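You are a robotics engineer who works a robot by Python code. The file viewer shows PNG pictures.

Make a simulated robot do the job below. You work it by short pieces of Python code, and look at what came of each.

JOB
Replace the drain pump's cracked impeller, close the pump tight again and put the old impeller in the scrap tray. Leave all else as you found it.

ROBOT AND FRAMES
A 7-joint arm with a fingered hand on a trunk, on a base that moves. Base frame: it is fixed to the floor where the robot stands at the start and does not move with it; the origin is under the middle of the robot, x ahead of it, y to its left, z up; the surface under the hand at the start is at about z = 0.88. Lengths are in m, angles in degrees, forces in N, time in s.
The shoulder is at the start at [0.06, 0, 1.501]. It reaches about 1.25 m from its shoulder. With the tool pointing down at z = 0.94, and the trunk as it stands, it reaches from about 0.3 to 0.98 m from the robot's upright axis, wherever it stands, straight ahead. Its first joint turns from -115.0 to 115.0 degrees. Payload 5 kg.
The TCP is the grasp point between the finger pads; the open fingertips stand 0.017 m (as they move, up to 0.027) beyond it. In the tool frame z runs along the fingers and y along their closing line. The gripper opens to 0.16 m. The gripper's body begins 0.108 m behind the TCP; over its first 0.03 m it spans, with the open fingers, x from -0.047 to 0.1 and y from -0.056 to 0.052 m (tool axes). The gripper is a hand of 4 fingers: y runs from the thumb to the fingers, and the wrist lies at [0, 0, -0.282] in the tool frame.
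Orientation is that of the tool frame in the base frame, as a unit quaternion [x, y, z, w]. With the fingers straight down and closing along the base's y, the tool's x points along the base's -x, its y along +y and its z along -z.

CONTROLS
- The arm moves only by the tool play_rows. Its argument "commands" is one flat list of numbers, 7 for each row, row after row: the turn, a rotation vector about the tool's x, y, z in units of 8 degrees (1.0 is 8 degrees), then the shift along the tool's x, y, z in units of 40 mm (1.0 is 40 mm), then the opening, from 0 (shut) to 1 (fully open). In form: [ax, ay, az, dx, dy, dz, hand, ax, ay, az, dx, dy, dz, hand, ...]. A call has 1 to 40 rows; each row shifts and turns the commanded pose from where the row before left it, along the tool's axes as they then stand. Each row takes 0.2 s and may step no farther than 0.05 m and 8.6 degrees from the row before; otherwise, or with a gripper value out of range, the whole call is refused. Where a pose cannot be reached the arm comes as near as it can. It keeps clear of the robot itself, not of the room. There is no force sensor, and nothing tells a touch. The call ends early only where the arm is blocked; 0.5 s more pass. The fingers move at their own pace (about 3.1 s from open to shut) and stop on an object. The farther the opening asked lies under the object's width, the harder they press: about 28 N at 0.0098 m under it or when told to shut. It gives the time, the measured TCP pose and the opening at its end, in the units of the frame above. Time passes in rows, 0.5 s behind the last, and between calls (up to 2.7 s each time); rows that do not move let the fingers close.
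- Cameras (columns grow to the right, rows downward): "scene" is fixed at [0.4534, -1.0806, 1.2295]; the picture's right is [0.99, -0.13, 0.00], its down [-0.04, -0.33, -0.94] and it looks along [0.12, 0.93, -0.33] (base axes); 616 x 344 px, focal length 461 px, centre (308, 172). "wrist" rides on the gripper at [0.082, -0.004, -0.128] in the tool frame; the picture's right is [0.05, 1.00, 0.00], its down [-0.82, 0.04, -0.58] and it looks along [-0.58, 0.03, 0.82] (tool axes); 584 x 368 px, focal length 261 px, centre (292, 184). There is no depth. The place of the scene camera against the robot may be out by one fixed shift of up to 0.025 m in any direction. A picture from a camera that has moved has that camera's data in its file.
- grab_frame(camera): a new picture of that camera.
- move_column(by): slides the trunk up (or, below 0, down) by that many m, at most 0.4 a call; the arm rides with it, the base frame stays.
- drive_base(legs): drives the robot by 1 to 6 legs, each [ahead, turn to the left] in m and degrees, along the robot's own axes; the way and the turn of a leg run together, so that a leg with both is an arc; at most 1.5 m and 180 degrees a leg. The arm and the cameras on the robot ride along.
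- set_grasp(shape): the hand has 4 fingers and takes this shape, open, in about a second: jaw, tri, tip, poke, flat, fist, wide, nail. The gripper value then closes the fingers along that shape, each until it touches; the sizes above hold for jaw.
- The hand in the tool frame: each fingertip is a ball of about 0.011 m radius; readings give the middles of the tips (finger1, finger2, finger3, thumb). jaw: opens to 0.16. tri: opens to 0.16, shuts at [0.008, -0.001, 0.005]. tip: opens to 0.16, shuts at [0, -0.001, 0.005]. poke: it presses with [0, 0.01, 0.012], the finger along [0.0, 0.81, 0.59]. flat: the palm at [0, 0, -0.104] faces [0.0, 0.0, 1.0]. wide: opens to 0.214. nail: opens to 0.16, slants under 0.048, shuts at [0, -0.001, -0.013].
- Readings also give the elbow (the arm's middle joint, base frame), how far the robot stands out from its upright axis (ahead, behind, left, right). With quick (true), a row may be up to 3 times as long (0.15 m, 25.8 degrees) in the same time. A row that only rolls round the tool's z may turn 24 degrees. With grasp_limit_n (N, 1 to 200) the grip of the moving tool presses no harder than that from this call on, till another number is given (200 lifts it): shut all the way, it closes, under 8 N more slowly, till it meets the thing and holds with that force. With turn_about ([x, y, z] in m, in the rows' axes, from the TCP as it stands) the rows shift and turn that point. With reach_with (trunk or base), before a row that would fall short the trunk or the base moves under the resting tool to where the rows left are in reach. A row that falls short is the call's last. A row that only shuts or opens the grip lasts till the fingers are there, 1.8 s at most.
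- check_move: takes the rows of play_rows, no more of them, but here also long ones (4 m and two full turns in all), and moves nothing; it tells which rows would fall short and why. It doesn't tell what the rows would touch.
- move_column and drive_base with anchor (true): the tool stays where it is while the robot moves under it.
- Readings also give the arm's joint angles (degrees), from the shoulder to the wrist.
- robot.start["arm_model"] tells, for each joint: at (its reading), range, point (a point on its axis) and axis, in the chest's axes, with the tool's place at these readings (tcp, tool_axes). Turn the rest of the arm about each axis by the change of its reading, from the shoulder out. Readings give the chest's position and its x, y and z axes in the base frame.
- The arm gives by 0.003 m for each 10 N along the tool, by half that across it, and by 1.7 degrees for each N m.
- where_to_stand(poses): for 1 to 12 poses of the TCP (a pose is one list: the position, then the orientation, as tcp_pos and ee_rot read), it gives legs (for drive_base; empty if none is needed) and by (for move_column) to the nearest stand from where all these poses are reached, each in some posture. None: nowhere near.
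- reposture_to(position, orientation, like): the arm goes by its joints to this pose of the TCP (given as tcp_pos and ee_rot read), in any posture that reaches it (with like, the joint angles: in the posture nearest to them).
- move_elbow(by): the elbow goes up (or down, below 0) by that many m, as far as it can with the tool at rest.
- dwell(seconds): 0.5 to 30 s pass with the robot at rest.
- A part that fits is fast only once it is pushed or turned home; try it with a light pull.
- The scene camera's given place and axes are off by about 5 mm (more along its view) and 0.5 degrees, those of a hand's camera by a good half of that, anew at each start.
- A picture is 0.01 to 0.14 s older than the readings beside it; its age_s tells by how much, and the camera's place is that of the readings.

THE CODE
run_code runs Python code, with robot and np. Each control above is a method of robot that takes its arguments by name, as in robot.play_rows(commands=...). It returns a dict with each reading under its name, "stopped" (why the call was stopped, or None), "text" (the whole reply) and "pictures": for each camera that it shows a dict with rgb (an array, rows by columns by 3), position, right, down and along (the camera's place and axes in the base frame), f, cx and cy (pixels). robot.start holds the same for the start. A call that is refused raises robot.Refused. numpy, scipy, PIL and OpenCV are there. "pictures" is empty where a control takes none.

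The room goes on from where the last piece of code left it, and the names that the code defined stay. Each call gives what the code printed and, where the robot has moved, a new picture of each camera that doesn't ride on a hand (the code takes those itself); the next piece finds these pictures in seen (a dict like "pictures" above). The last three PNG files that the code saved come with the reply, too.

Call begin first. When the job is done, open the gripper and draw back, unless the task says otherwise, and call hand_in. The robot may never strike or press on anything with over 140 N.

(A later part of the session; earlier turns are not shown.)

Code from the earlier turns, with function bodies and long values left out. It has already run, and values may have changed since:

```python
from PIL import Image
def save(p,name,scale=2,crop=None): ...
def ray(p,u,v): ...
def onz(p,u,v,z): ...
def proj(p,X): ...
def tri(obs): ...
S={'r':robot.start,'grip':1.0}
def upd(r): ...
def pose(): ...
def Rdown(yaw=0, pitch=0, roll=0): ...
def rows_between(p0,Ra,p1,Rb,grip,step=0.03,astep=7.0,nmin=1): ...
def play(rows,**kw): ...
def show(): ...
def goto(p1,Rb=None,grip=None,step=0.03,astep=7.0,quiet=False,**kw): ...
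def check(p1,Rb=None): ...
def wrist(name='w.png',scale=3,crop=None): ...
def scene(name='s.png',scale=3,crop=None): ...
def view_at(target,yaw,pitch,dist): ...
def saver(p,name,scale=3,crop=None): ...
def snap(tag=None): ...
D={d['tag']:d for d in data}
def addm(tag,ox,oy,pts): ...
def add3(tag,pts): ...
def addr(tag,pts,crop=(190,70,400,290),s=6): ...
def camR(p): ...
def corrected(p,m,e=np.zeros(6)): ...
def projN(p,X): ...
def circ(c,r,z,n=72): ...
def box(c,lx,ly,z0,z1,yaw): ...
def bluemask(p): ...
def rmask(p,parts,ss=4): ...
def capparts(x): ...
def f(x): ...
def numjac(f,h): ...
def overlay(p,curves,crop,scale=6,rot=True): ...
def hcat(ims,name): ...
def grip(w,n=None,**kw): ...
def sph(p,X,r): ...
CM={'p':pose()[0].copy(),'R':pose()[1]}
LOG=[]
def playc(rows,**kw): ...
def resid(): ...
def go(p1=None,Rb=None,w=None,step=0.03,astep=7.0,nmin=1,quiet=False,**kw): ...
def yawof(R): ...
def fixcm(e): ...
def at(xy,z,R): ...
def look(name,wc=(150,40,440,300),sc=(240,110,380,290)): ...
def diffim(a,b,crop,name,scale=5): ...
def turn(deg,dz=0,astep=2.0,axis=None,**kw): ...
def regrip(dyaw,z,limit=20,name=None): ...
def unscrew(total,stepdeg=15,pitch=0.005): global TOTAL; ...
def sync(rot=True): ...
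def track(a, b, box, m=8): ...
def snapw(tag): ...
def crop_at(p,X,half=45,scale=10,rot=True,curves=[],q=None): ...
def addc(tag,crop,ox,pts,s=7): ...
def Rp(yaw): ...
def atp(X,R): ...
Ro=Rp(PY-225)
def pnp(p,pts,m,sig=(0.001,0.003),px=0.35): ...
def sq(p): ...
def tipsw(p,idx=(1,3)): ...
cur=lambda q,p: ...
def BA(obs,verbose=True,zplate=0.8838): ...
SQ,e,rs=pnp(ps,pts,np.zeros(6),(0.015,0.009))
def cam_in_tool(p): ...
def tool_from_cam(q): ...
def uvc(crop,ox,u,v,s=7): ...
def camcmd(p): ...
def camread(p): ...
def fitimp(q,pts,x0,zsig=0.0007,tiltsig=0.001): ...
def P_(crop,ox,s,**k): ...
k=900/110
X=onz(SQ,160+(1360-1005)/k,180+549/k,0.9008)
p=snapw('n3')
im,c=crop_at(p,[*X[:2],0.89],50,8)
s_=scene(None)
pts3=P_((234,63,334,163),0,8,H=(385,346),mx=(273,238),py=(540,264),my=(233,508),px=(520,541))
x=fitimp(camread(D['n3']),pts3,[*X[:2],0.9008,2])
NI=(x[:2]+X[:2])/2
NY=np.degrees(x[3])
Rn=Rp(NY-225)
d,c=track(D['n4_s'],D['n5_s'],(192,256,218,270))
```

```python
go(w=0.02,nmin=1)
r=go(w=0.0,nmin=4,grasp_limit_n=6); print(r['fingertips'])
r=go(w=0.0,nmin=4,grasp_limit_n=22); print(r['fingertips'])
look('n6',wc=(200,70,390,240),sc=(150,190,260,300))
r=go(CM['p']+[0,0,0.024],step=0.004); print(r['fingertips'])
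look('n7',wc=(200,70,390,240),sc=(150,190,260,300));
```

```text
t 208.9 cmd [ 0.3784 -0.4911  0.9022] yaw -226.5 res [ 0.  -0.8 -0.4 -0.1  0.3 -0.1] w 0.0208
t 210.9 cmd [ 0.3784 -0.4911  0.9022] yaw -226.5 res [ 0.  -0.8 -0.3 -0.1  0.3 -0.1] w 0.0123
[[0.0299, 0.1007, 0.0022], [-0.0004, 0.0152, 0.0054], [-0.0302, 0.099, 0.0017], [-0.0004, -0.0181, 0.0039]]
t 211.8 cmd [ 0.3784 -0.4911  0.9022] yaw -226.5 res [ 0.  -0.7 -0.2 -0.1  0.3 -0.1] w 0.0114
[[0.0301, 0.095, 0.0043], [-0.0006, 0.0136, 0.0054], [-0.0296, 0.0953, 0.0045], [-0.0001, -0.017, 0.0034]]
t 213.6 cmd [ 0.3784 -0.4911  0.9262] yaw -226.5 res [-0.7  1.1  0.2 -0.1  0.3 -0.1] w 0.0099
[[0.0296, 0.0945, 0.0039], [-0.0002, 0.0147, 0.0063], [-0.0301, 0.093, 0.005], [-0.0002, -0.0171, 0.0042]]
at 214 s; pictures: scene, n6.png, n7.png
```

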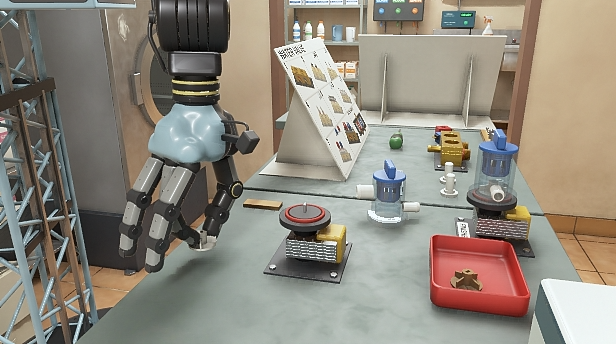

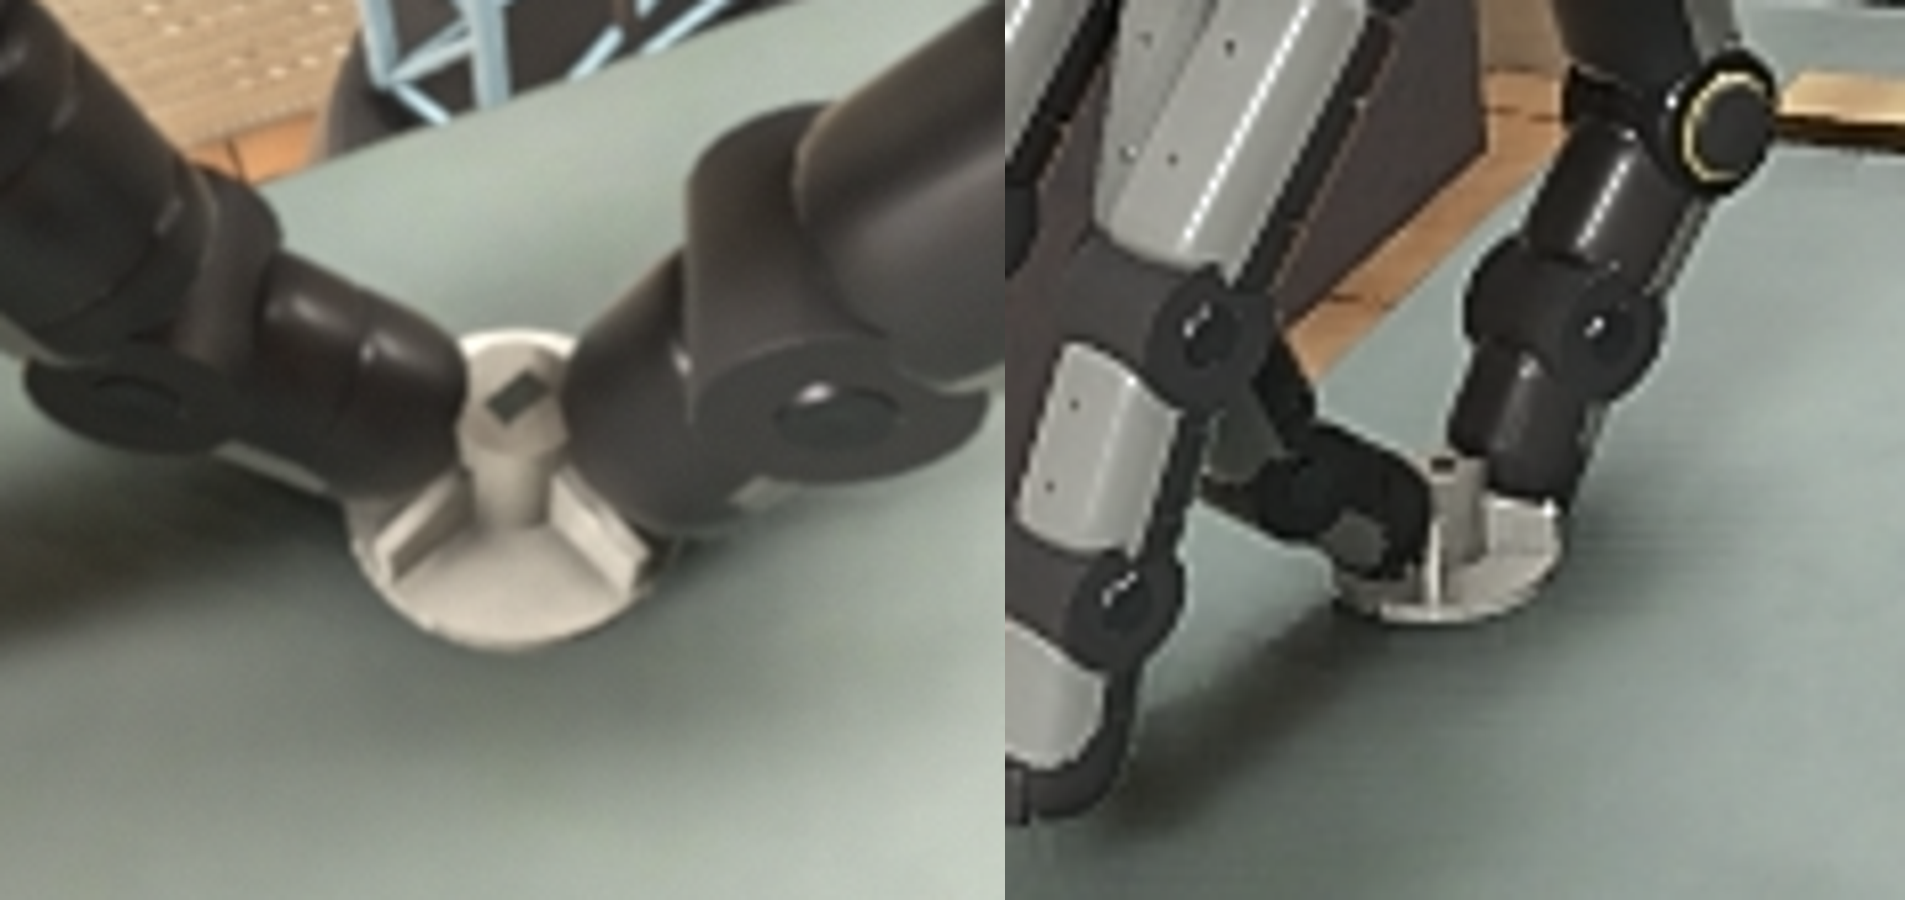

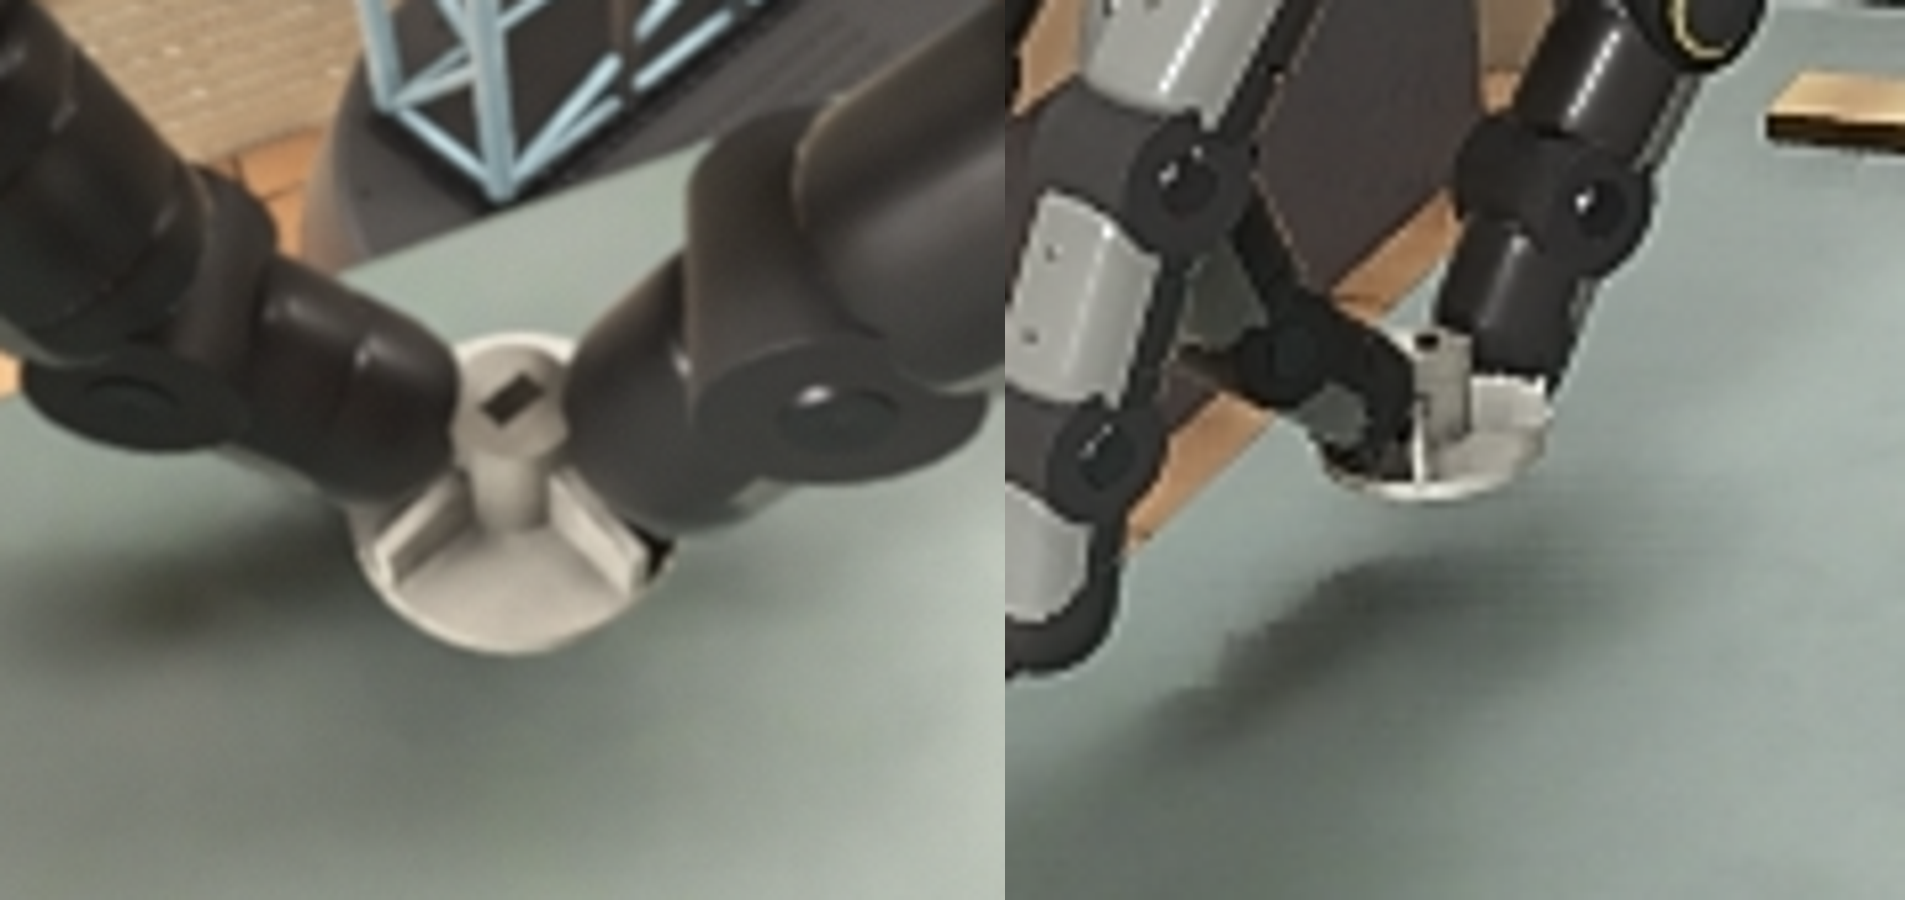

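```python
go([*CM['p'][:2],1.03],step=0.015)
P6=D['g6']['cm']['p']+Ro.apply([0,-0.0013,0])
go([*P6[:2],1.03],Ro,step=0.015,astep=4)
go(P6,step=0.005); go(nmin=2)
look('i0',wc=(200,50,390,240),sc=(250,150,360,260))
def cmp(a,b,name,wc=(215,60,375,220),sc=(275,165,335,235)):
    ims=[]
    for t in (a,b):
        ims.append(Image.fromarray(D[t]['rgb']).crop(wc).resize((800,800),Image.BICUBIC).rotate(180))
    hcat(ims,name+'_w.png')
    hcat([Image.fromarray(D[t+'_s']['rgb']).crop(sc).resize(((sc[2]-sc[0])*12,(sc[3]-sc[1])*12),Image.BICUBIC) for t in (a,b)],name+'_s.png')
cmp('g6','i0','c0')
print('ring shift in wrist',track(D['g6'],D['i0'],(250,66,340,108)))
print(S['r']['joint angles'],S['r']['fingertips'])
```

```text
t 215.4 cmd [ 0.3784 -0.4911  1.03  ] yaw -226.5 res [ 0.   1.1  1.  -0.2  0.2 -0.2] w 0.0098
t 217.9 cmd [ 0.5233 -0.5062  1.03  ] yaw -246.3 res [-0.4  1.8 -0.2  0.1  0.2  0.1] w 0.0098
t 219.1 cmd [ 0.5233 -0.5062  1.0112] yaw -246.3 res [-0.   1.  -1.4  0.2  0.1  0.2] w 0.0099
t 219.5 cmd [ 0.5233 -0.5062  1.0112] yaw -246.3 res [ 0.1  0.9 -1.2  0.2  0.1  0.2] w 0.0099
ring shift in wrist (array([3.25 , 0.125]), 0.98)
[25.5, 57.6, -29.0, 97.2, 37.5, 36.4, 81.8] [[0.0299, 0.0956, 0.0043], [-0.0002, 0.0147, 0.0063], [-0.03, 0.094, 0.005], [-0.0002, -0.0171, 0.0042]]
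at 220 s; pictures: scene, i0.png, c0_w.png, c0_s.png
```

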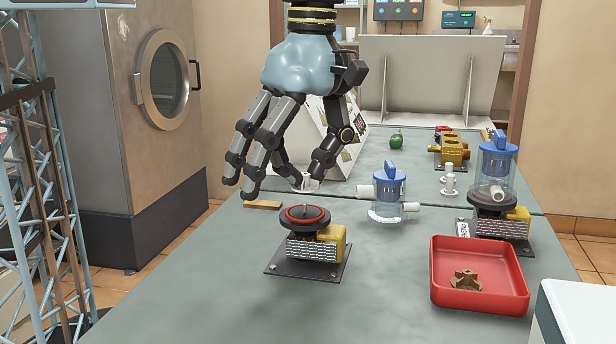

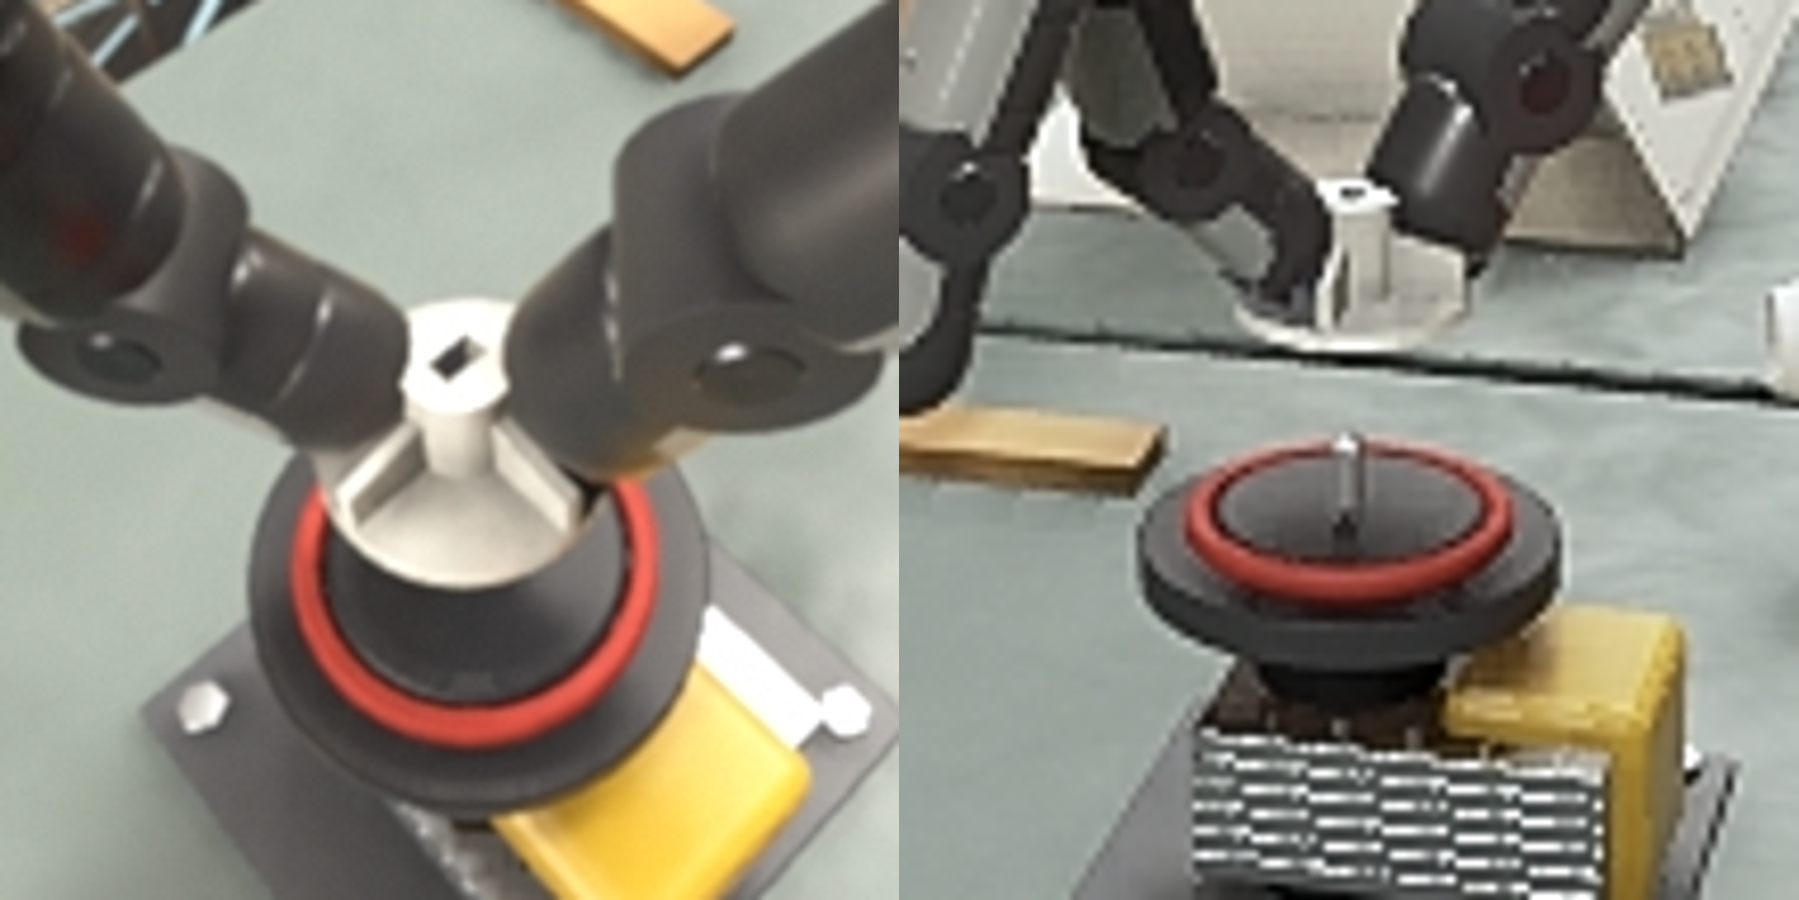

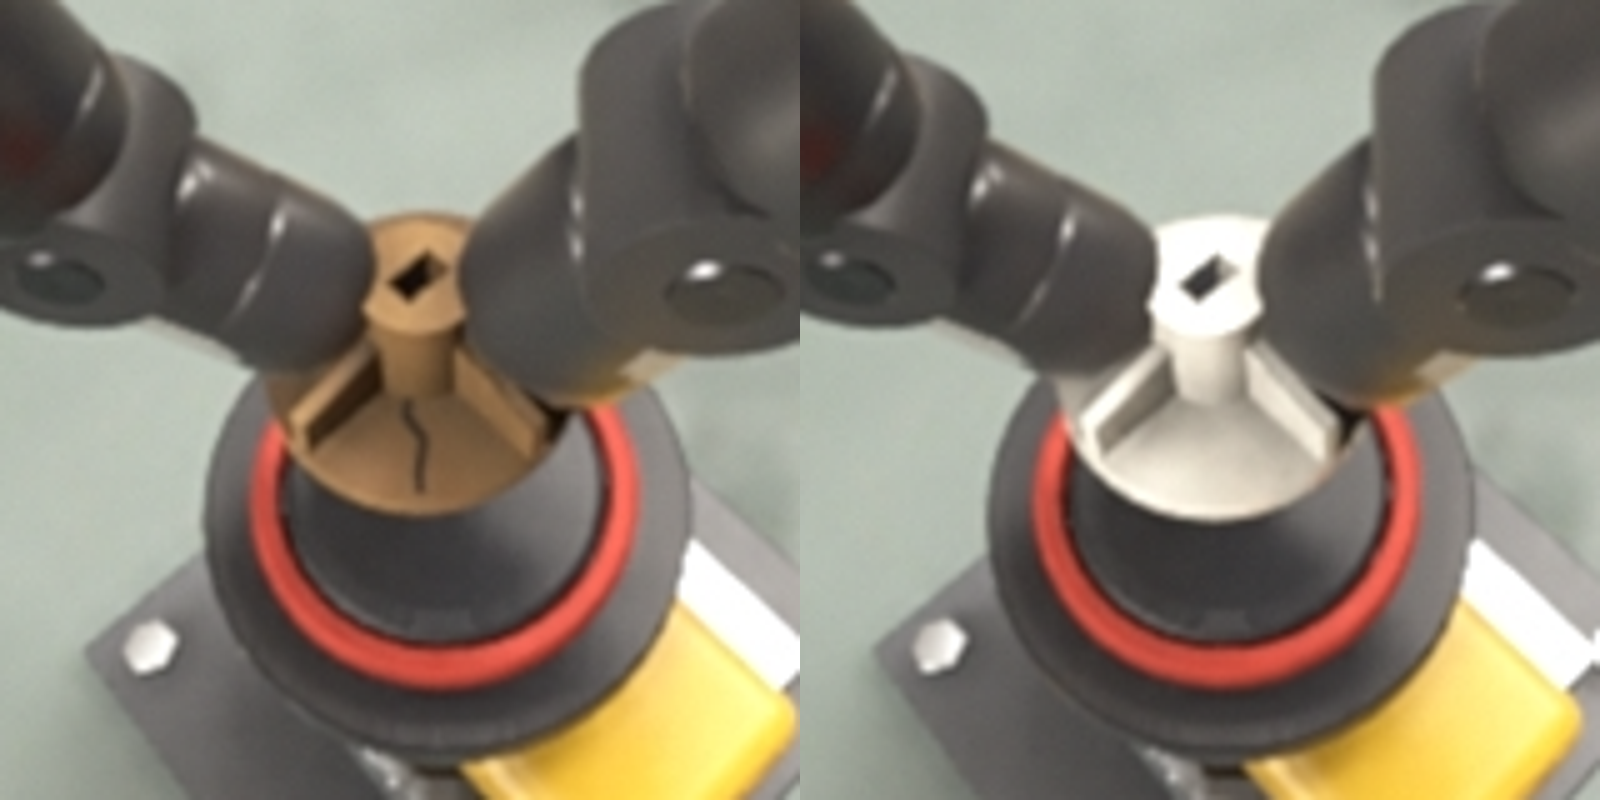

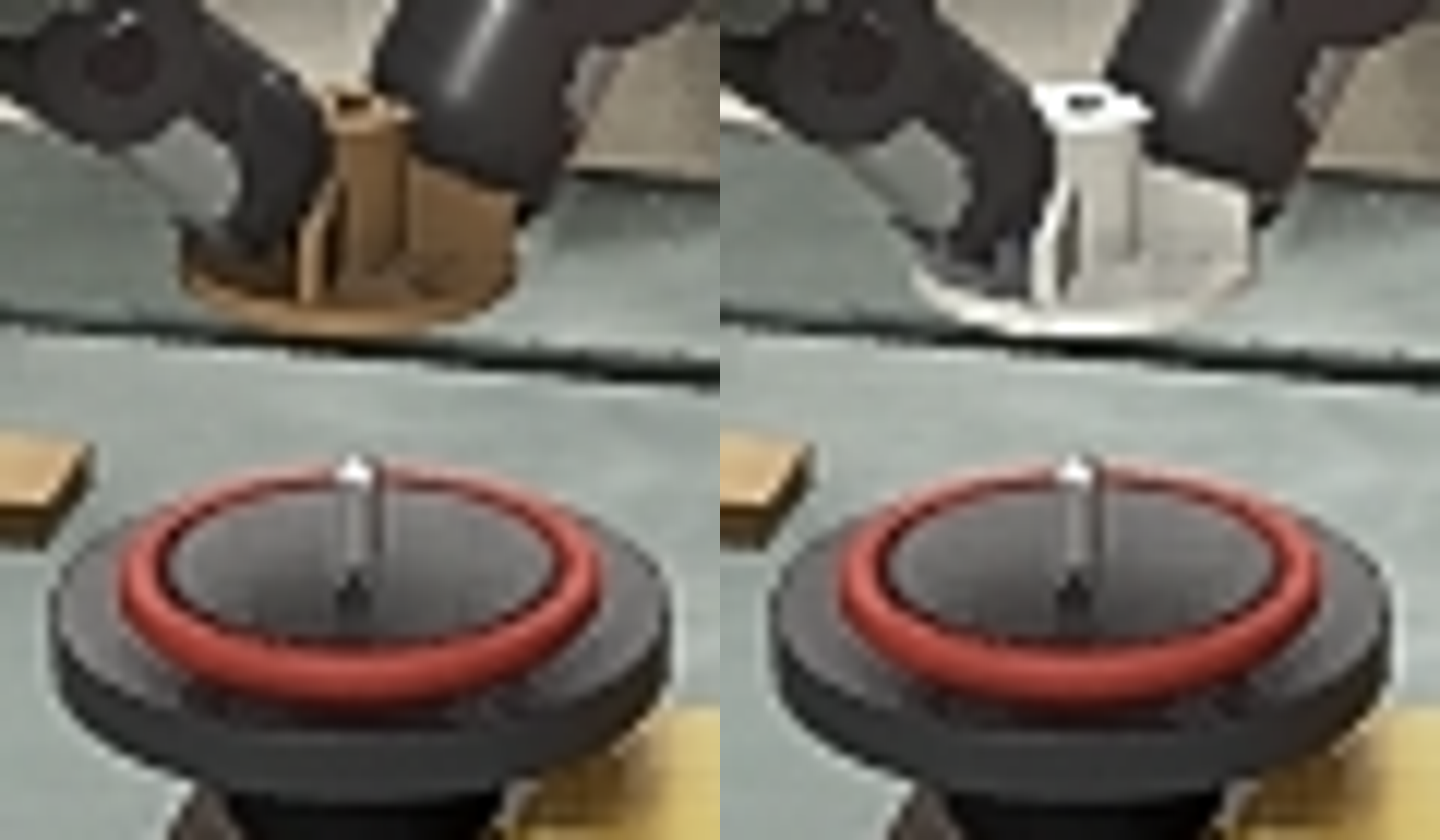

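```python
go([CM['p'][0]-0.0004,CM['p'][1]-0.0002,0.9962],step=0.003); go(nmin=2)
look('i1',wc=(200,70,390,240),sc=(250,150,360,260))
cmp('g5','i1','c1')
print('ring shift in wrist vs g5',track(D['g5'],D['i1'],(245,72,335,110)))
def ringfit(p):
    # outer/inner centre-line of the red ring -> tool position relative to the pump axis
    a=p['rgb'].astype(float); red=np.clip((a[...,0]-np.maximum(a[...,1],a[...,2])-35)/40,0,1)*(a[...,1]<0.55*a[...,0]+8)
    return red
for t in ('g3','g4','g5','g6','i0','i1'):
    print(t,D[t]['cm']['p'],D[t]['tcp'][0])
```

```text
t 221.0 cmd [ 0.5229 -0.5064  0.9962] yaw -246.3 res [-1.1  0.9 -1.   0.2  0.1  0.2] w 0.0099
t 221.5 cmd [ 0.5229 -0.5064  0.9962] yaw -246.3 res [-1.   0.9 -0.9  0.2  0.1  0.2] w 0.0099
ring shift in wrist vs g5 (array([ 3.125, -0.125]), 0.99)
g3 [ 0.5221 -0.5067  0.9822] [ 0.5223 -0.5071  0.9832]
g4 [ 0.5221 -0.5067  0.9882] [ 0.5209 -0.5075  0.9882]
g5 [ 0.5221 -0.5067  0.9962] [ 0.5216 -0.5068  0.9971]
g6 [ 0.5221 -0.5067  1.0112] [ 0.5209 -0.507   1.0114]
i0 [ 0.5233 -0.5062  1.0112] [ 0.5234 -0.5053  1.01  ]
i1 [ 0.5229 -0.5064  0.9962] [ 0.5219 -0.5055  0.9953]
at 222 s; pictures: scene, i1.png, c1_w.png, c1_s.png
```

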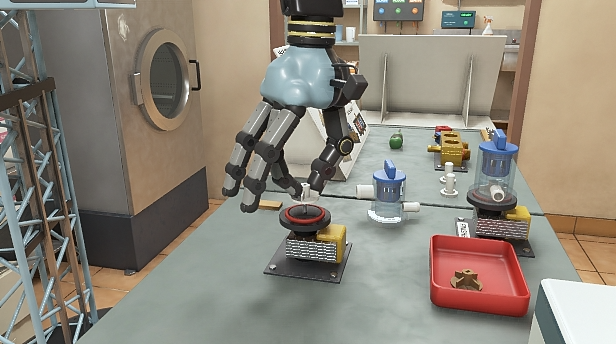

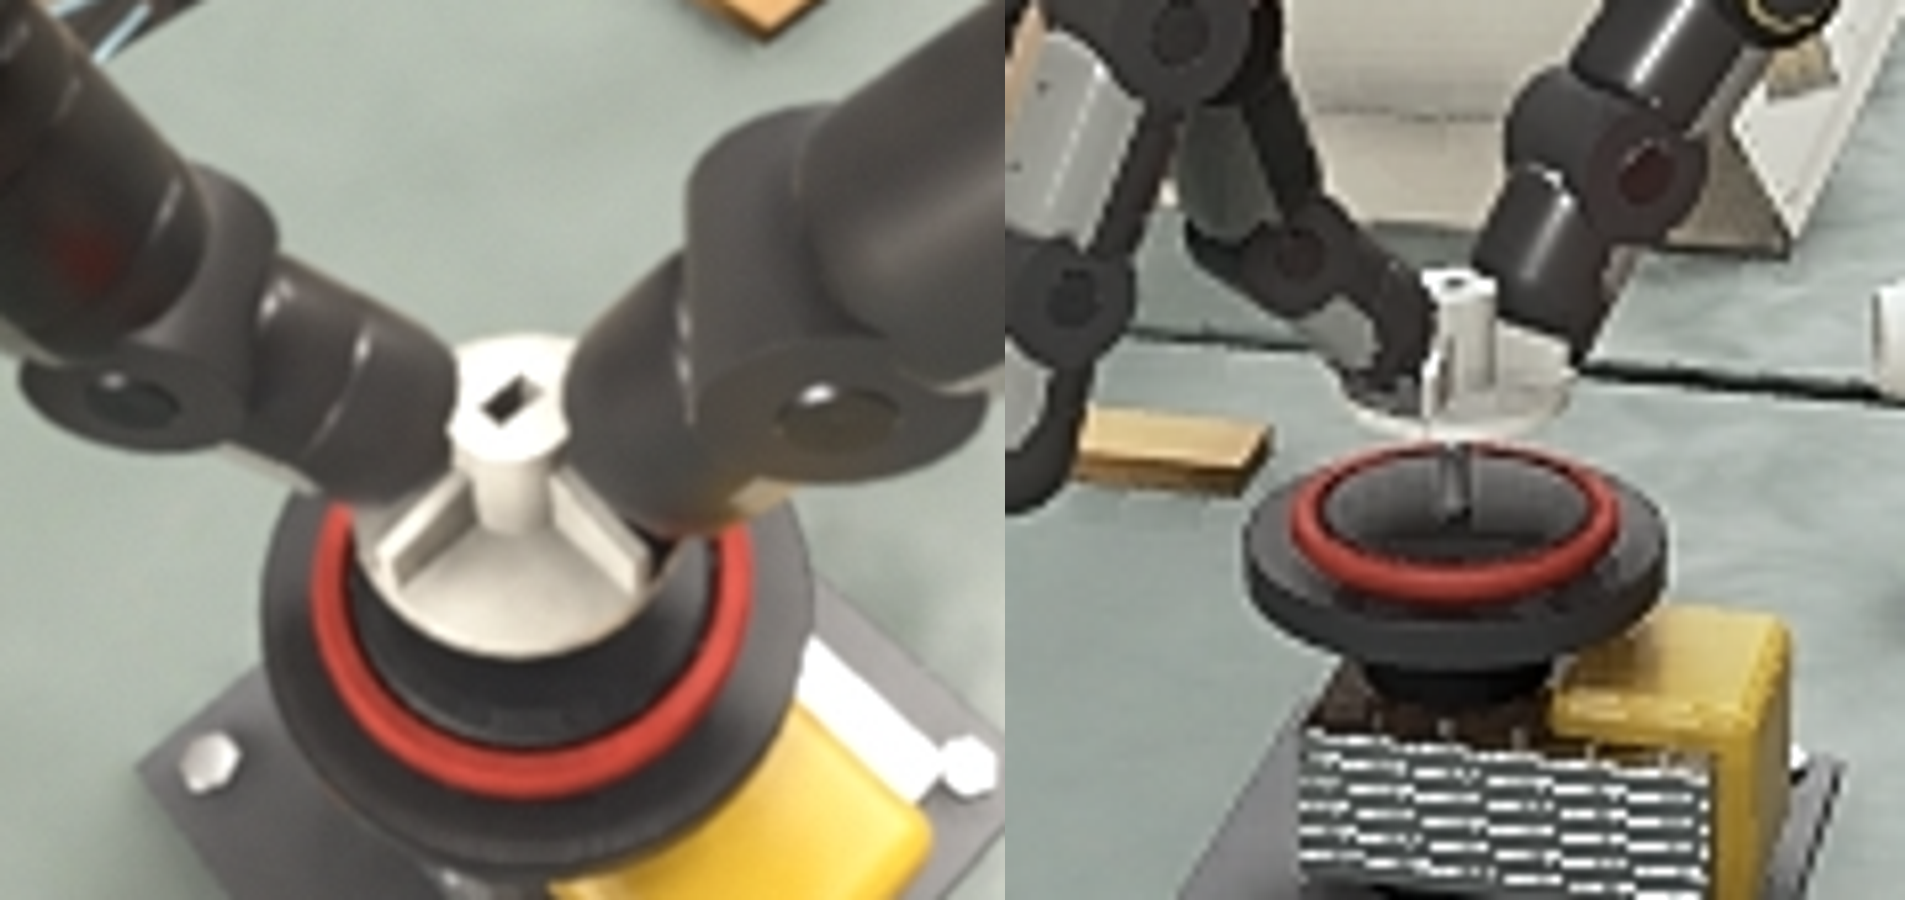

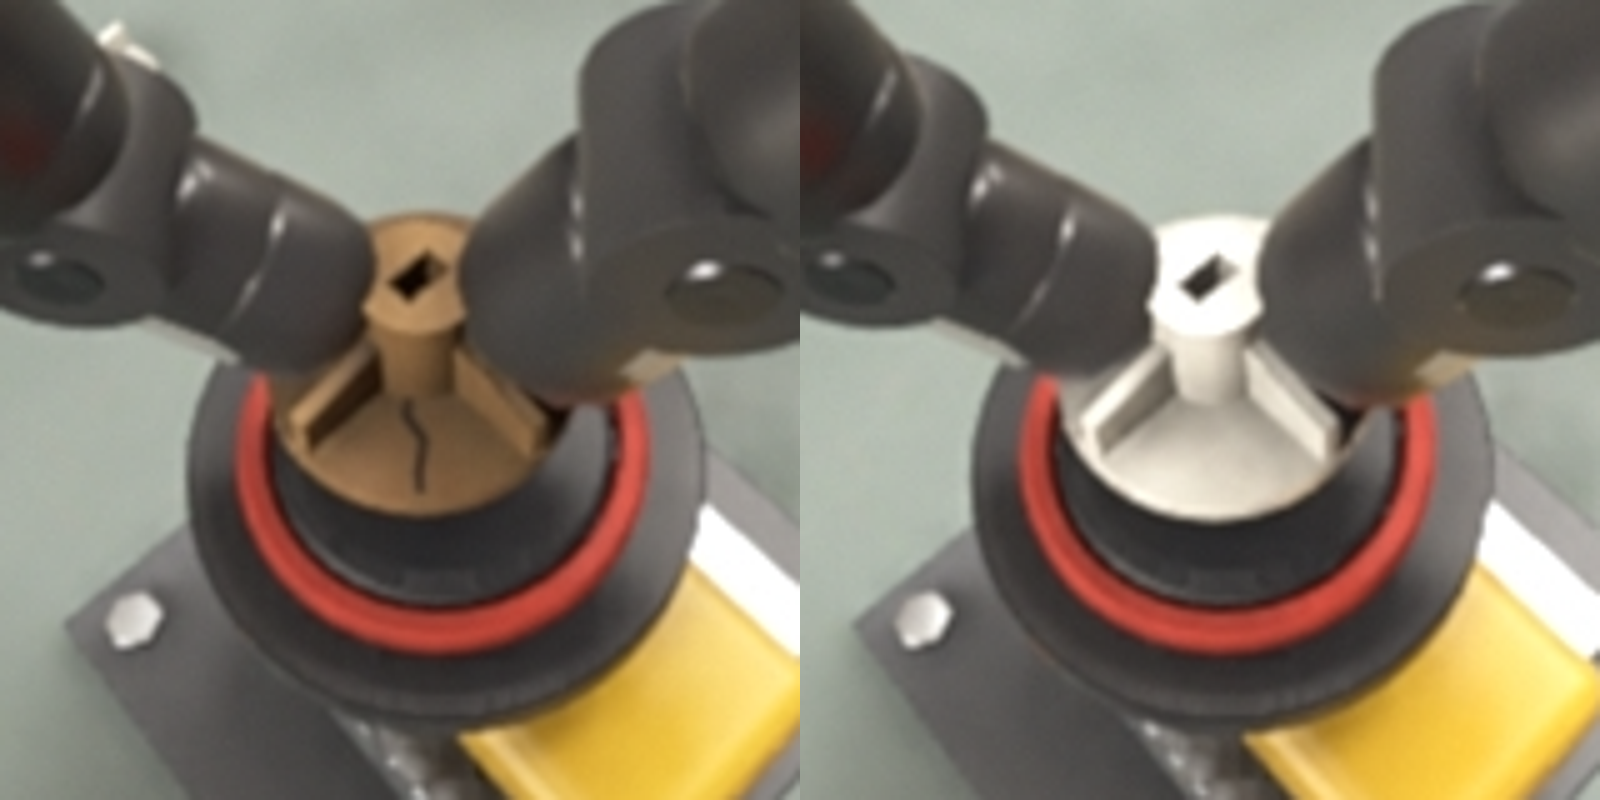

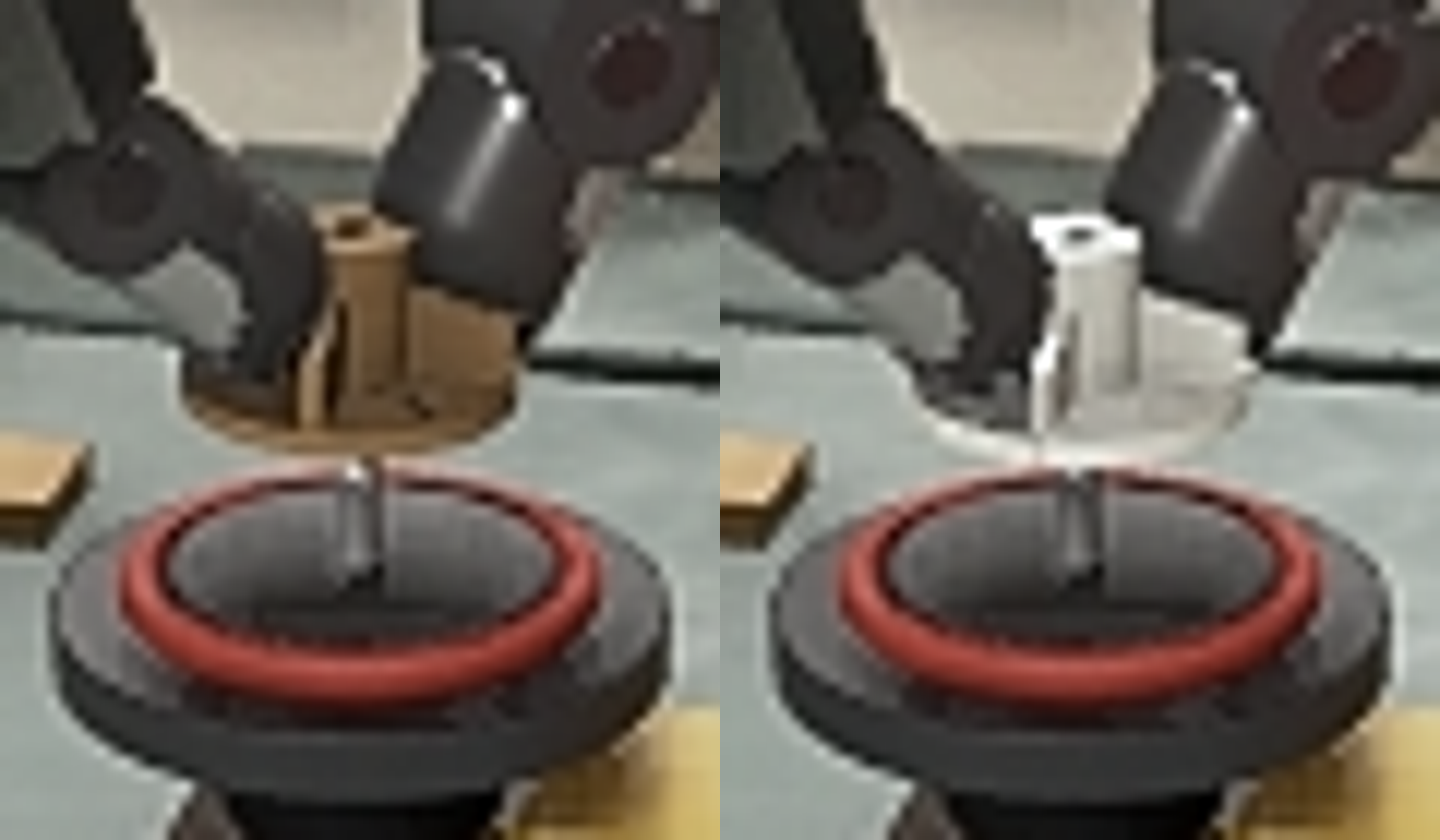

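```python
def stepdown(n,dz=0.0015,ref='i1'):
    prev=scene(None)
    for i in range(n):
        go(CM['p']-[0,0,dz],nmin=2,quiet=True)
        s_=scene(None); w_=wrist(None)
        u,v=proj(SQ,CM['p']+[0.045,0.02,0.05]); u=int(u);v=int(v)
        d,c=track(prev,s_,(u-14,v-18,u+14,v+18),4); prev=s_
        dw,cw=track(D[ref],w_,(270,118,316,175),6)
        print('cmd z %.4f'%CM['p'][2],'res',np.round(resid(),1),'hand px',d,c,'in-hand',dw,cw,S['r']['width'])
        if np.abs(dw).max()>1.2: print('shifted'); break
stepdown(7)
look('i2',wc=(200,70,390,240),sc=(250,150,360,260));
```

```text
cmd z 0.9947 res [-0.1 -0.1  0.4  0.2  0.1  0.2] hand px [0. 1.] 0.99 in-hand [0. 0.] 1.0 0.0099
cmd z 0.9932 res [-0.6  0.3 -1.   0.2  0.1  0.2] hand px [0.125 0.75 ] 0.98 in-hand [0. 0.] 1.0 0.0099
cmd z 0.9917 res [ 1.  -0.1 -0.8  0.2  0.1  0.2] hand px [0.125 0.875] 0.98 in-hand [0. 0.] 1.0 0.0099
cmd z 0.9902 res [ 0.6  0.3 -0.6  0.2  0.1  0.2] hand px [0.125 1.   ] 0.98 in-hand [0. 0.] 1.0 0.0099
cmd z 0.9887 res [-1.1  2.2  0.1  0.2  0.1  0.2] hand px [-0.75  1.  ] 0.96 in-hand [0. 0.] 1.0 0.0099
cmd z 0.9872 res [-1.1 -0.8  0.6  0.2  0.1  0.2] hand px [0.125 1.   ] 0.98 in-hand [0.    0.125] 1.0 0.0099
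cmd z 0.9857 res [ 0.5 -0.1  0.   0.2 -0.   0.2] hand px [0.125 0.75 ] 0.98 in-hand [0.    0.125] 0.99 0.0099
at 226 s; pictures: scene, i2.png
```

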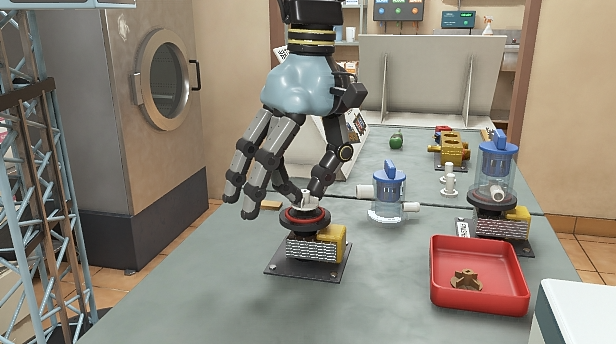

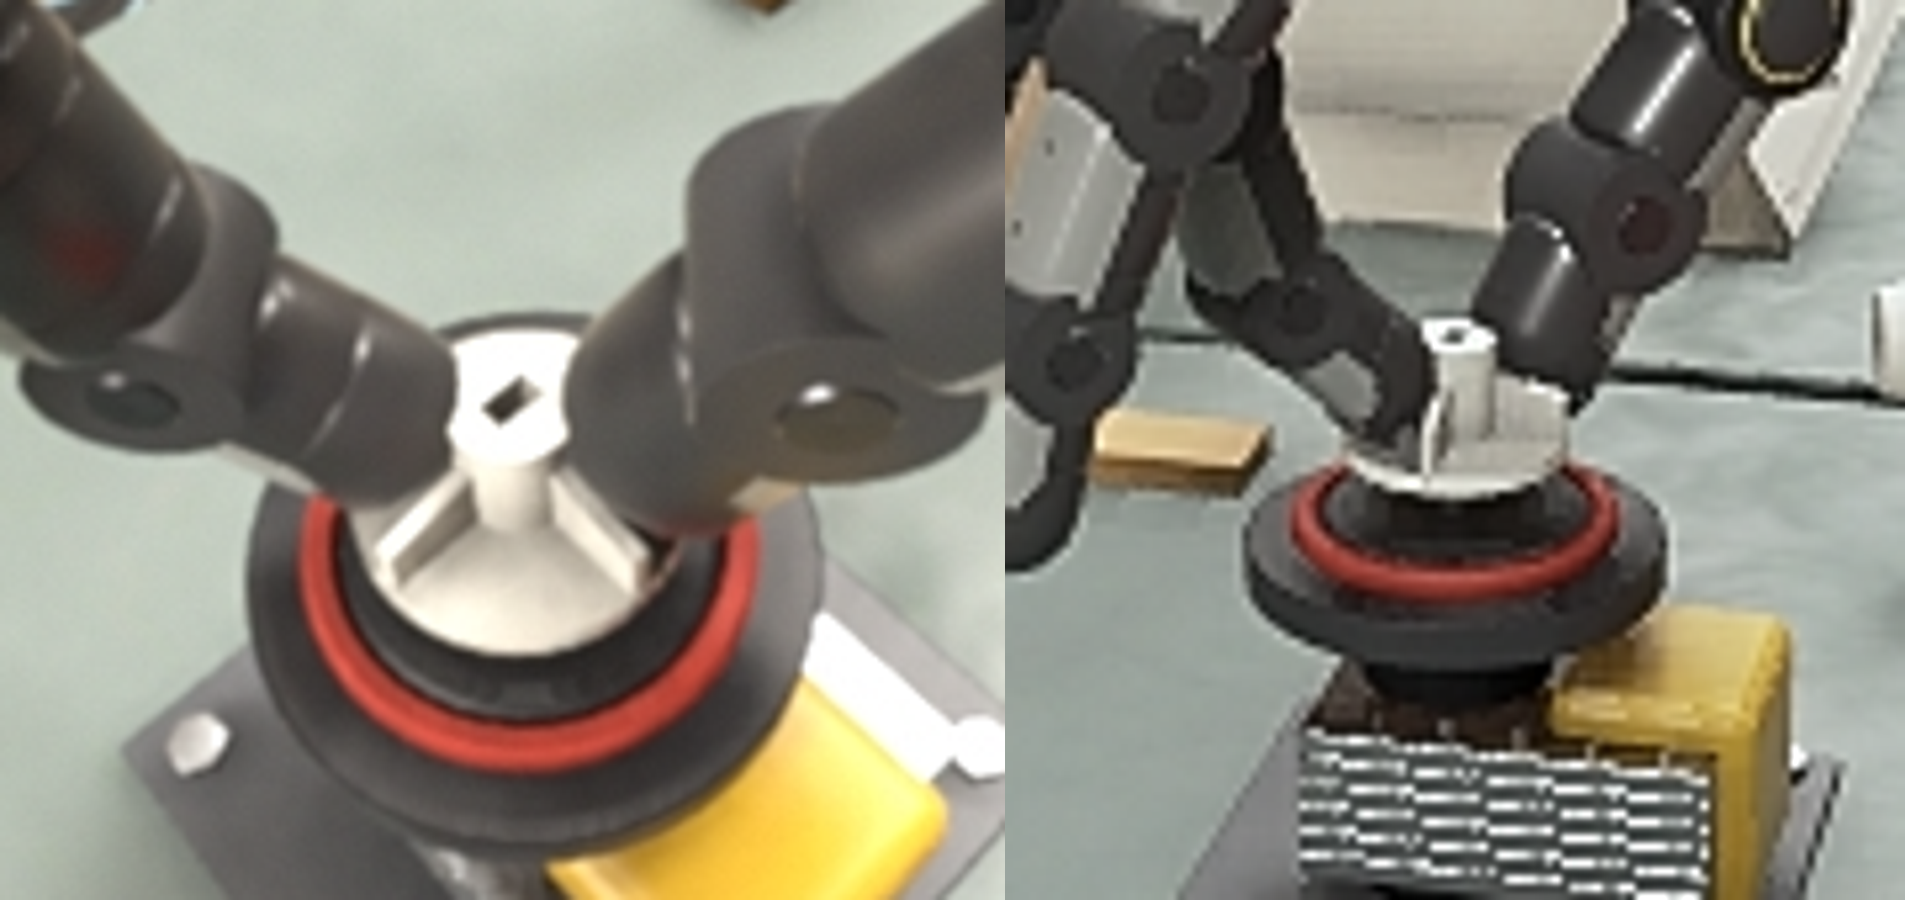

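```python
stepdown(9)
look('i3',wc=(200,70,390,240),sc=(250,150,360,260)); cmp('g2','i3','c3')
```

```text
cmd z 0.9842 res [ 0.1 -0.8  0.5  0.2  0.1  0.2] hand px [0.125 1.   ] 0.99 in-hand [0.   0.25] 0.99 0.0099
cmd z 0.9827 res [ 0.4 -1.5  0.7  0.2  0.1  0.2] hand px [0.   0.75] 0.98 in-hand [0.   0.25] 0.99 0.0099
cmd z 0.9812 res [-0.8  0.3  1.2  0.2 -0.   0.2] hand px [-0.25   0.875] 0.97 in-hand [0.    0.125] 0.99 0.0099
cmd z 0.9797 res [-1.  -0.1  0.4  0.2 -0.   0.2] hand px [-0.25   0.625] 0.97 in-hand [-0.25   0.125] 0.99 0.0099
cmd z 0.9782 res [ 0.2 -0.   0.7  0.2 -0.   0.2] hand px [0.125 1.75 ] 0.98 in-hand [-0.125  0.25 ] 0.98 0.0099
cmd z 0.9767 res [-0.2  1.   1.2  0.2  0.1  0.2] hand px [0.125 0.875] 0.98 in-hand [-0.125  0.25 ] 0.99 0.0099
cmd z 0.9752 res [-0.8  0.5 -0.2  0.2 -0.   0.2] hand px [-0.25   0.625] 0.96 in-hand [-0.375  0.25 ] 0.99 0.0105
cmd z 0.9737 res [-0.5 -0.4  1.9  0.2 -0.   0.2] hand px [0.    0.875] 0.98 in-hand [-0.375  0.25 ] 0.99 0.0105
cmd z 0.9722 res [-0.4 -0.3  3.   0.  -0.   0.2] hand px [0.    0.125] 0.99 in-hand [-0.125  0.5  ] 0.98 0.0107
at 232 s; pictures: scene, i3.png, c3_w.png, c3_s.png
```

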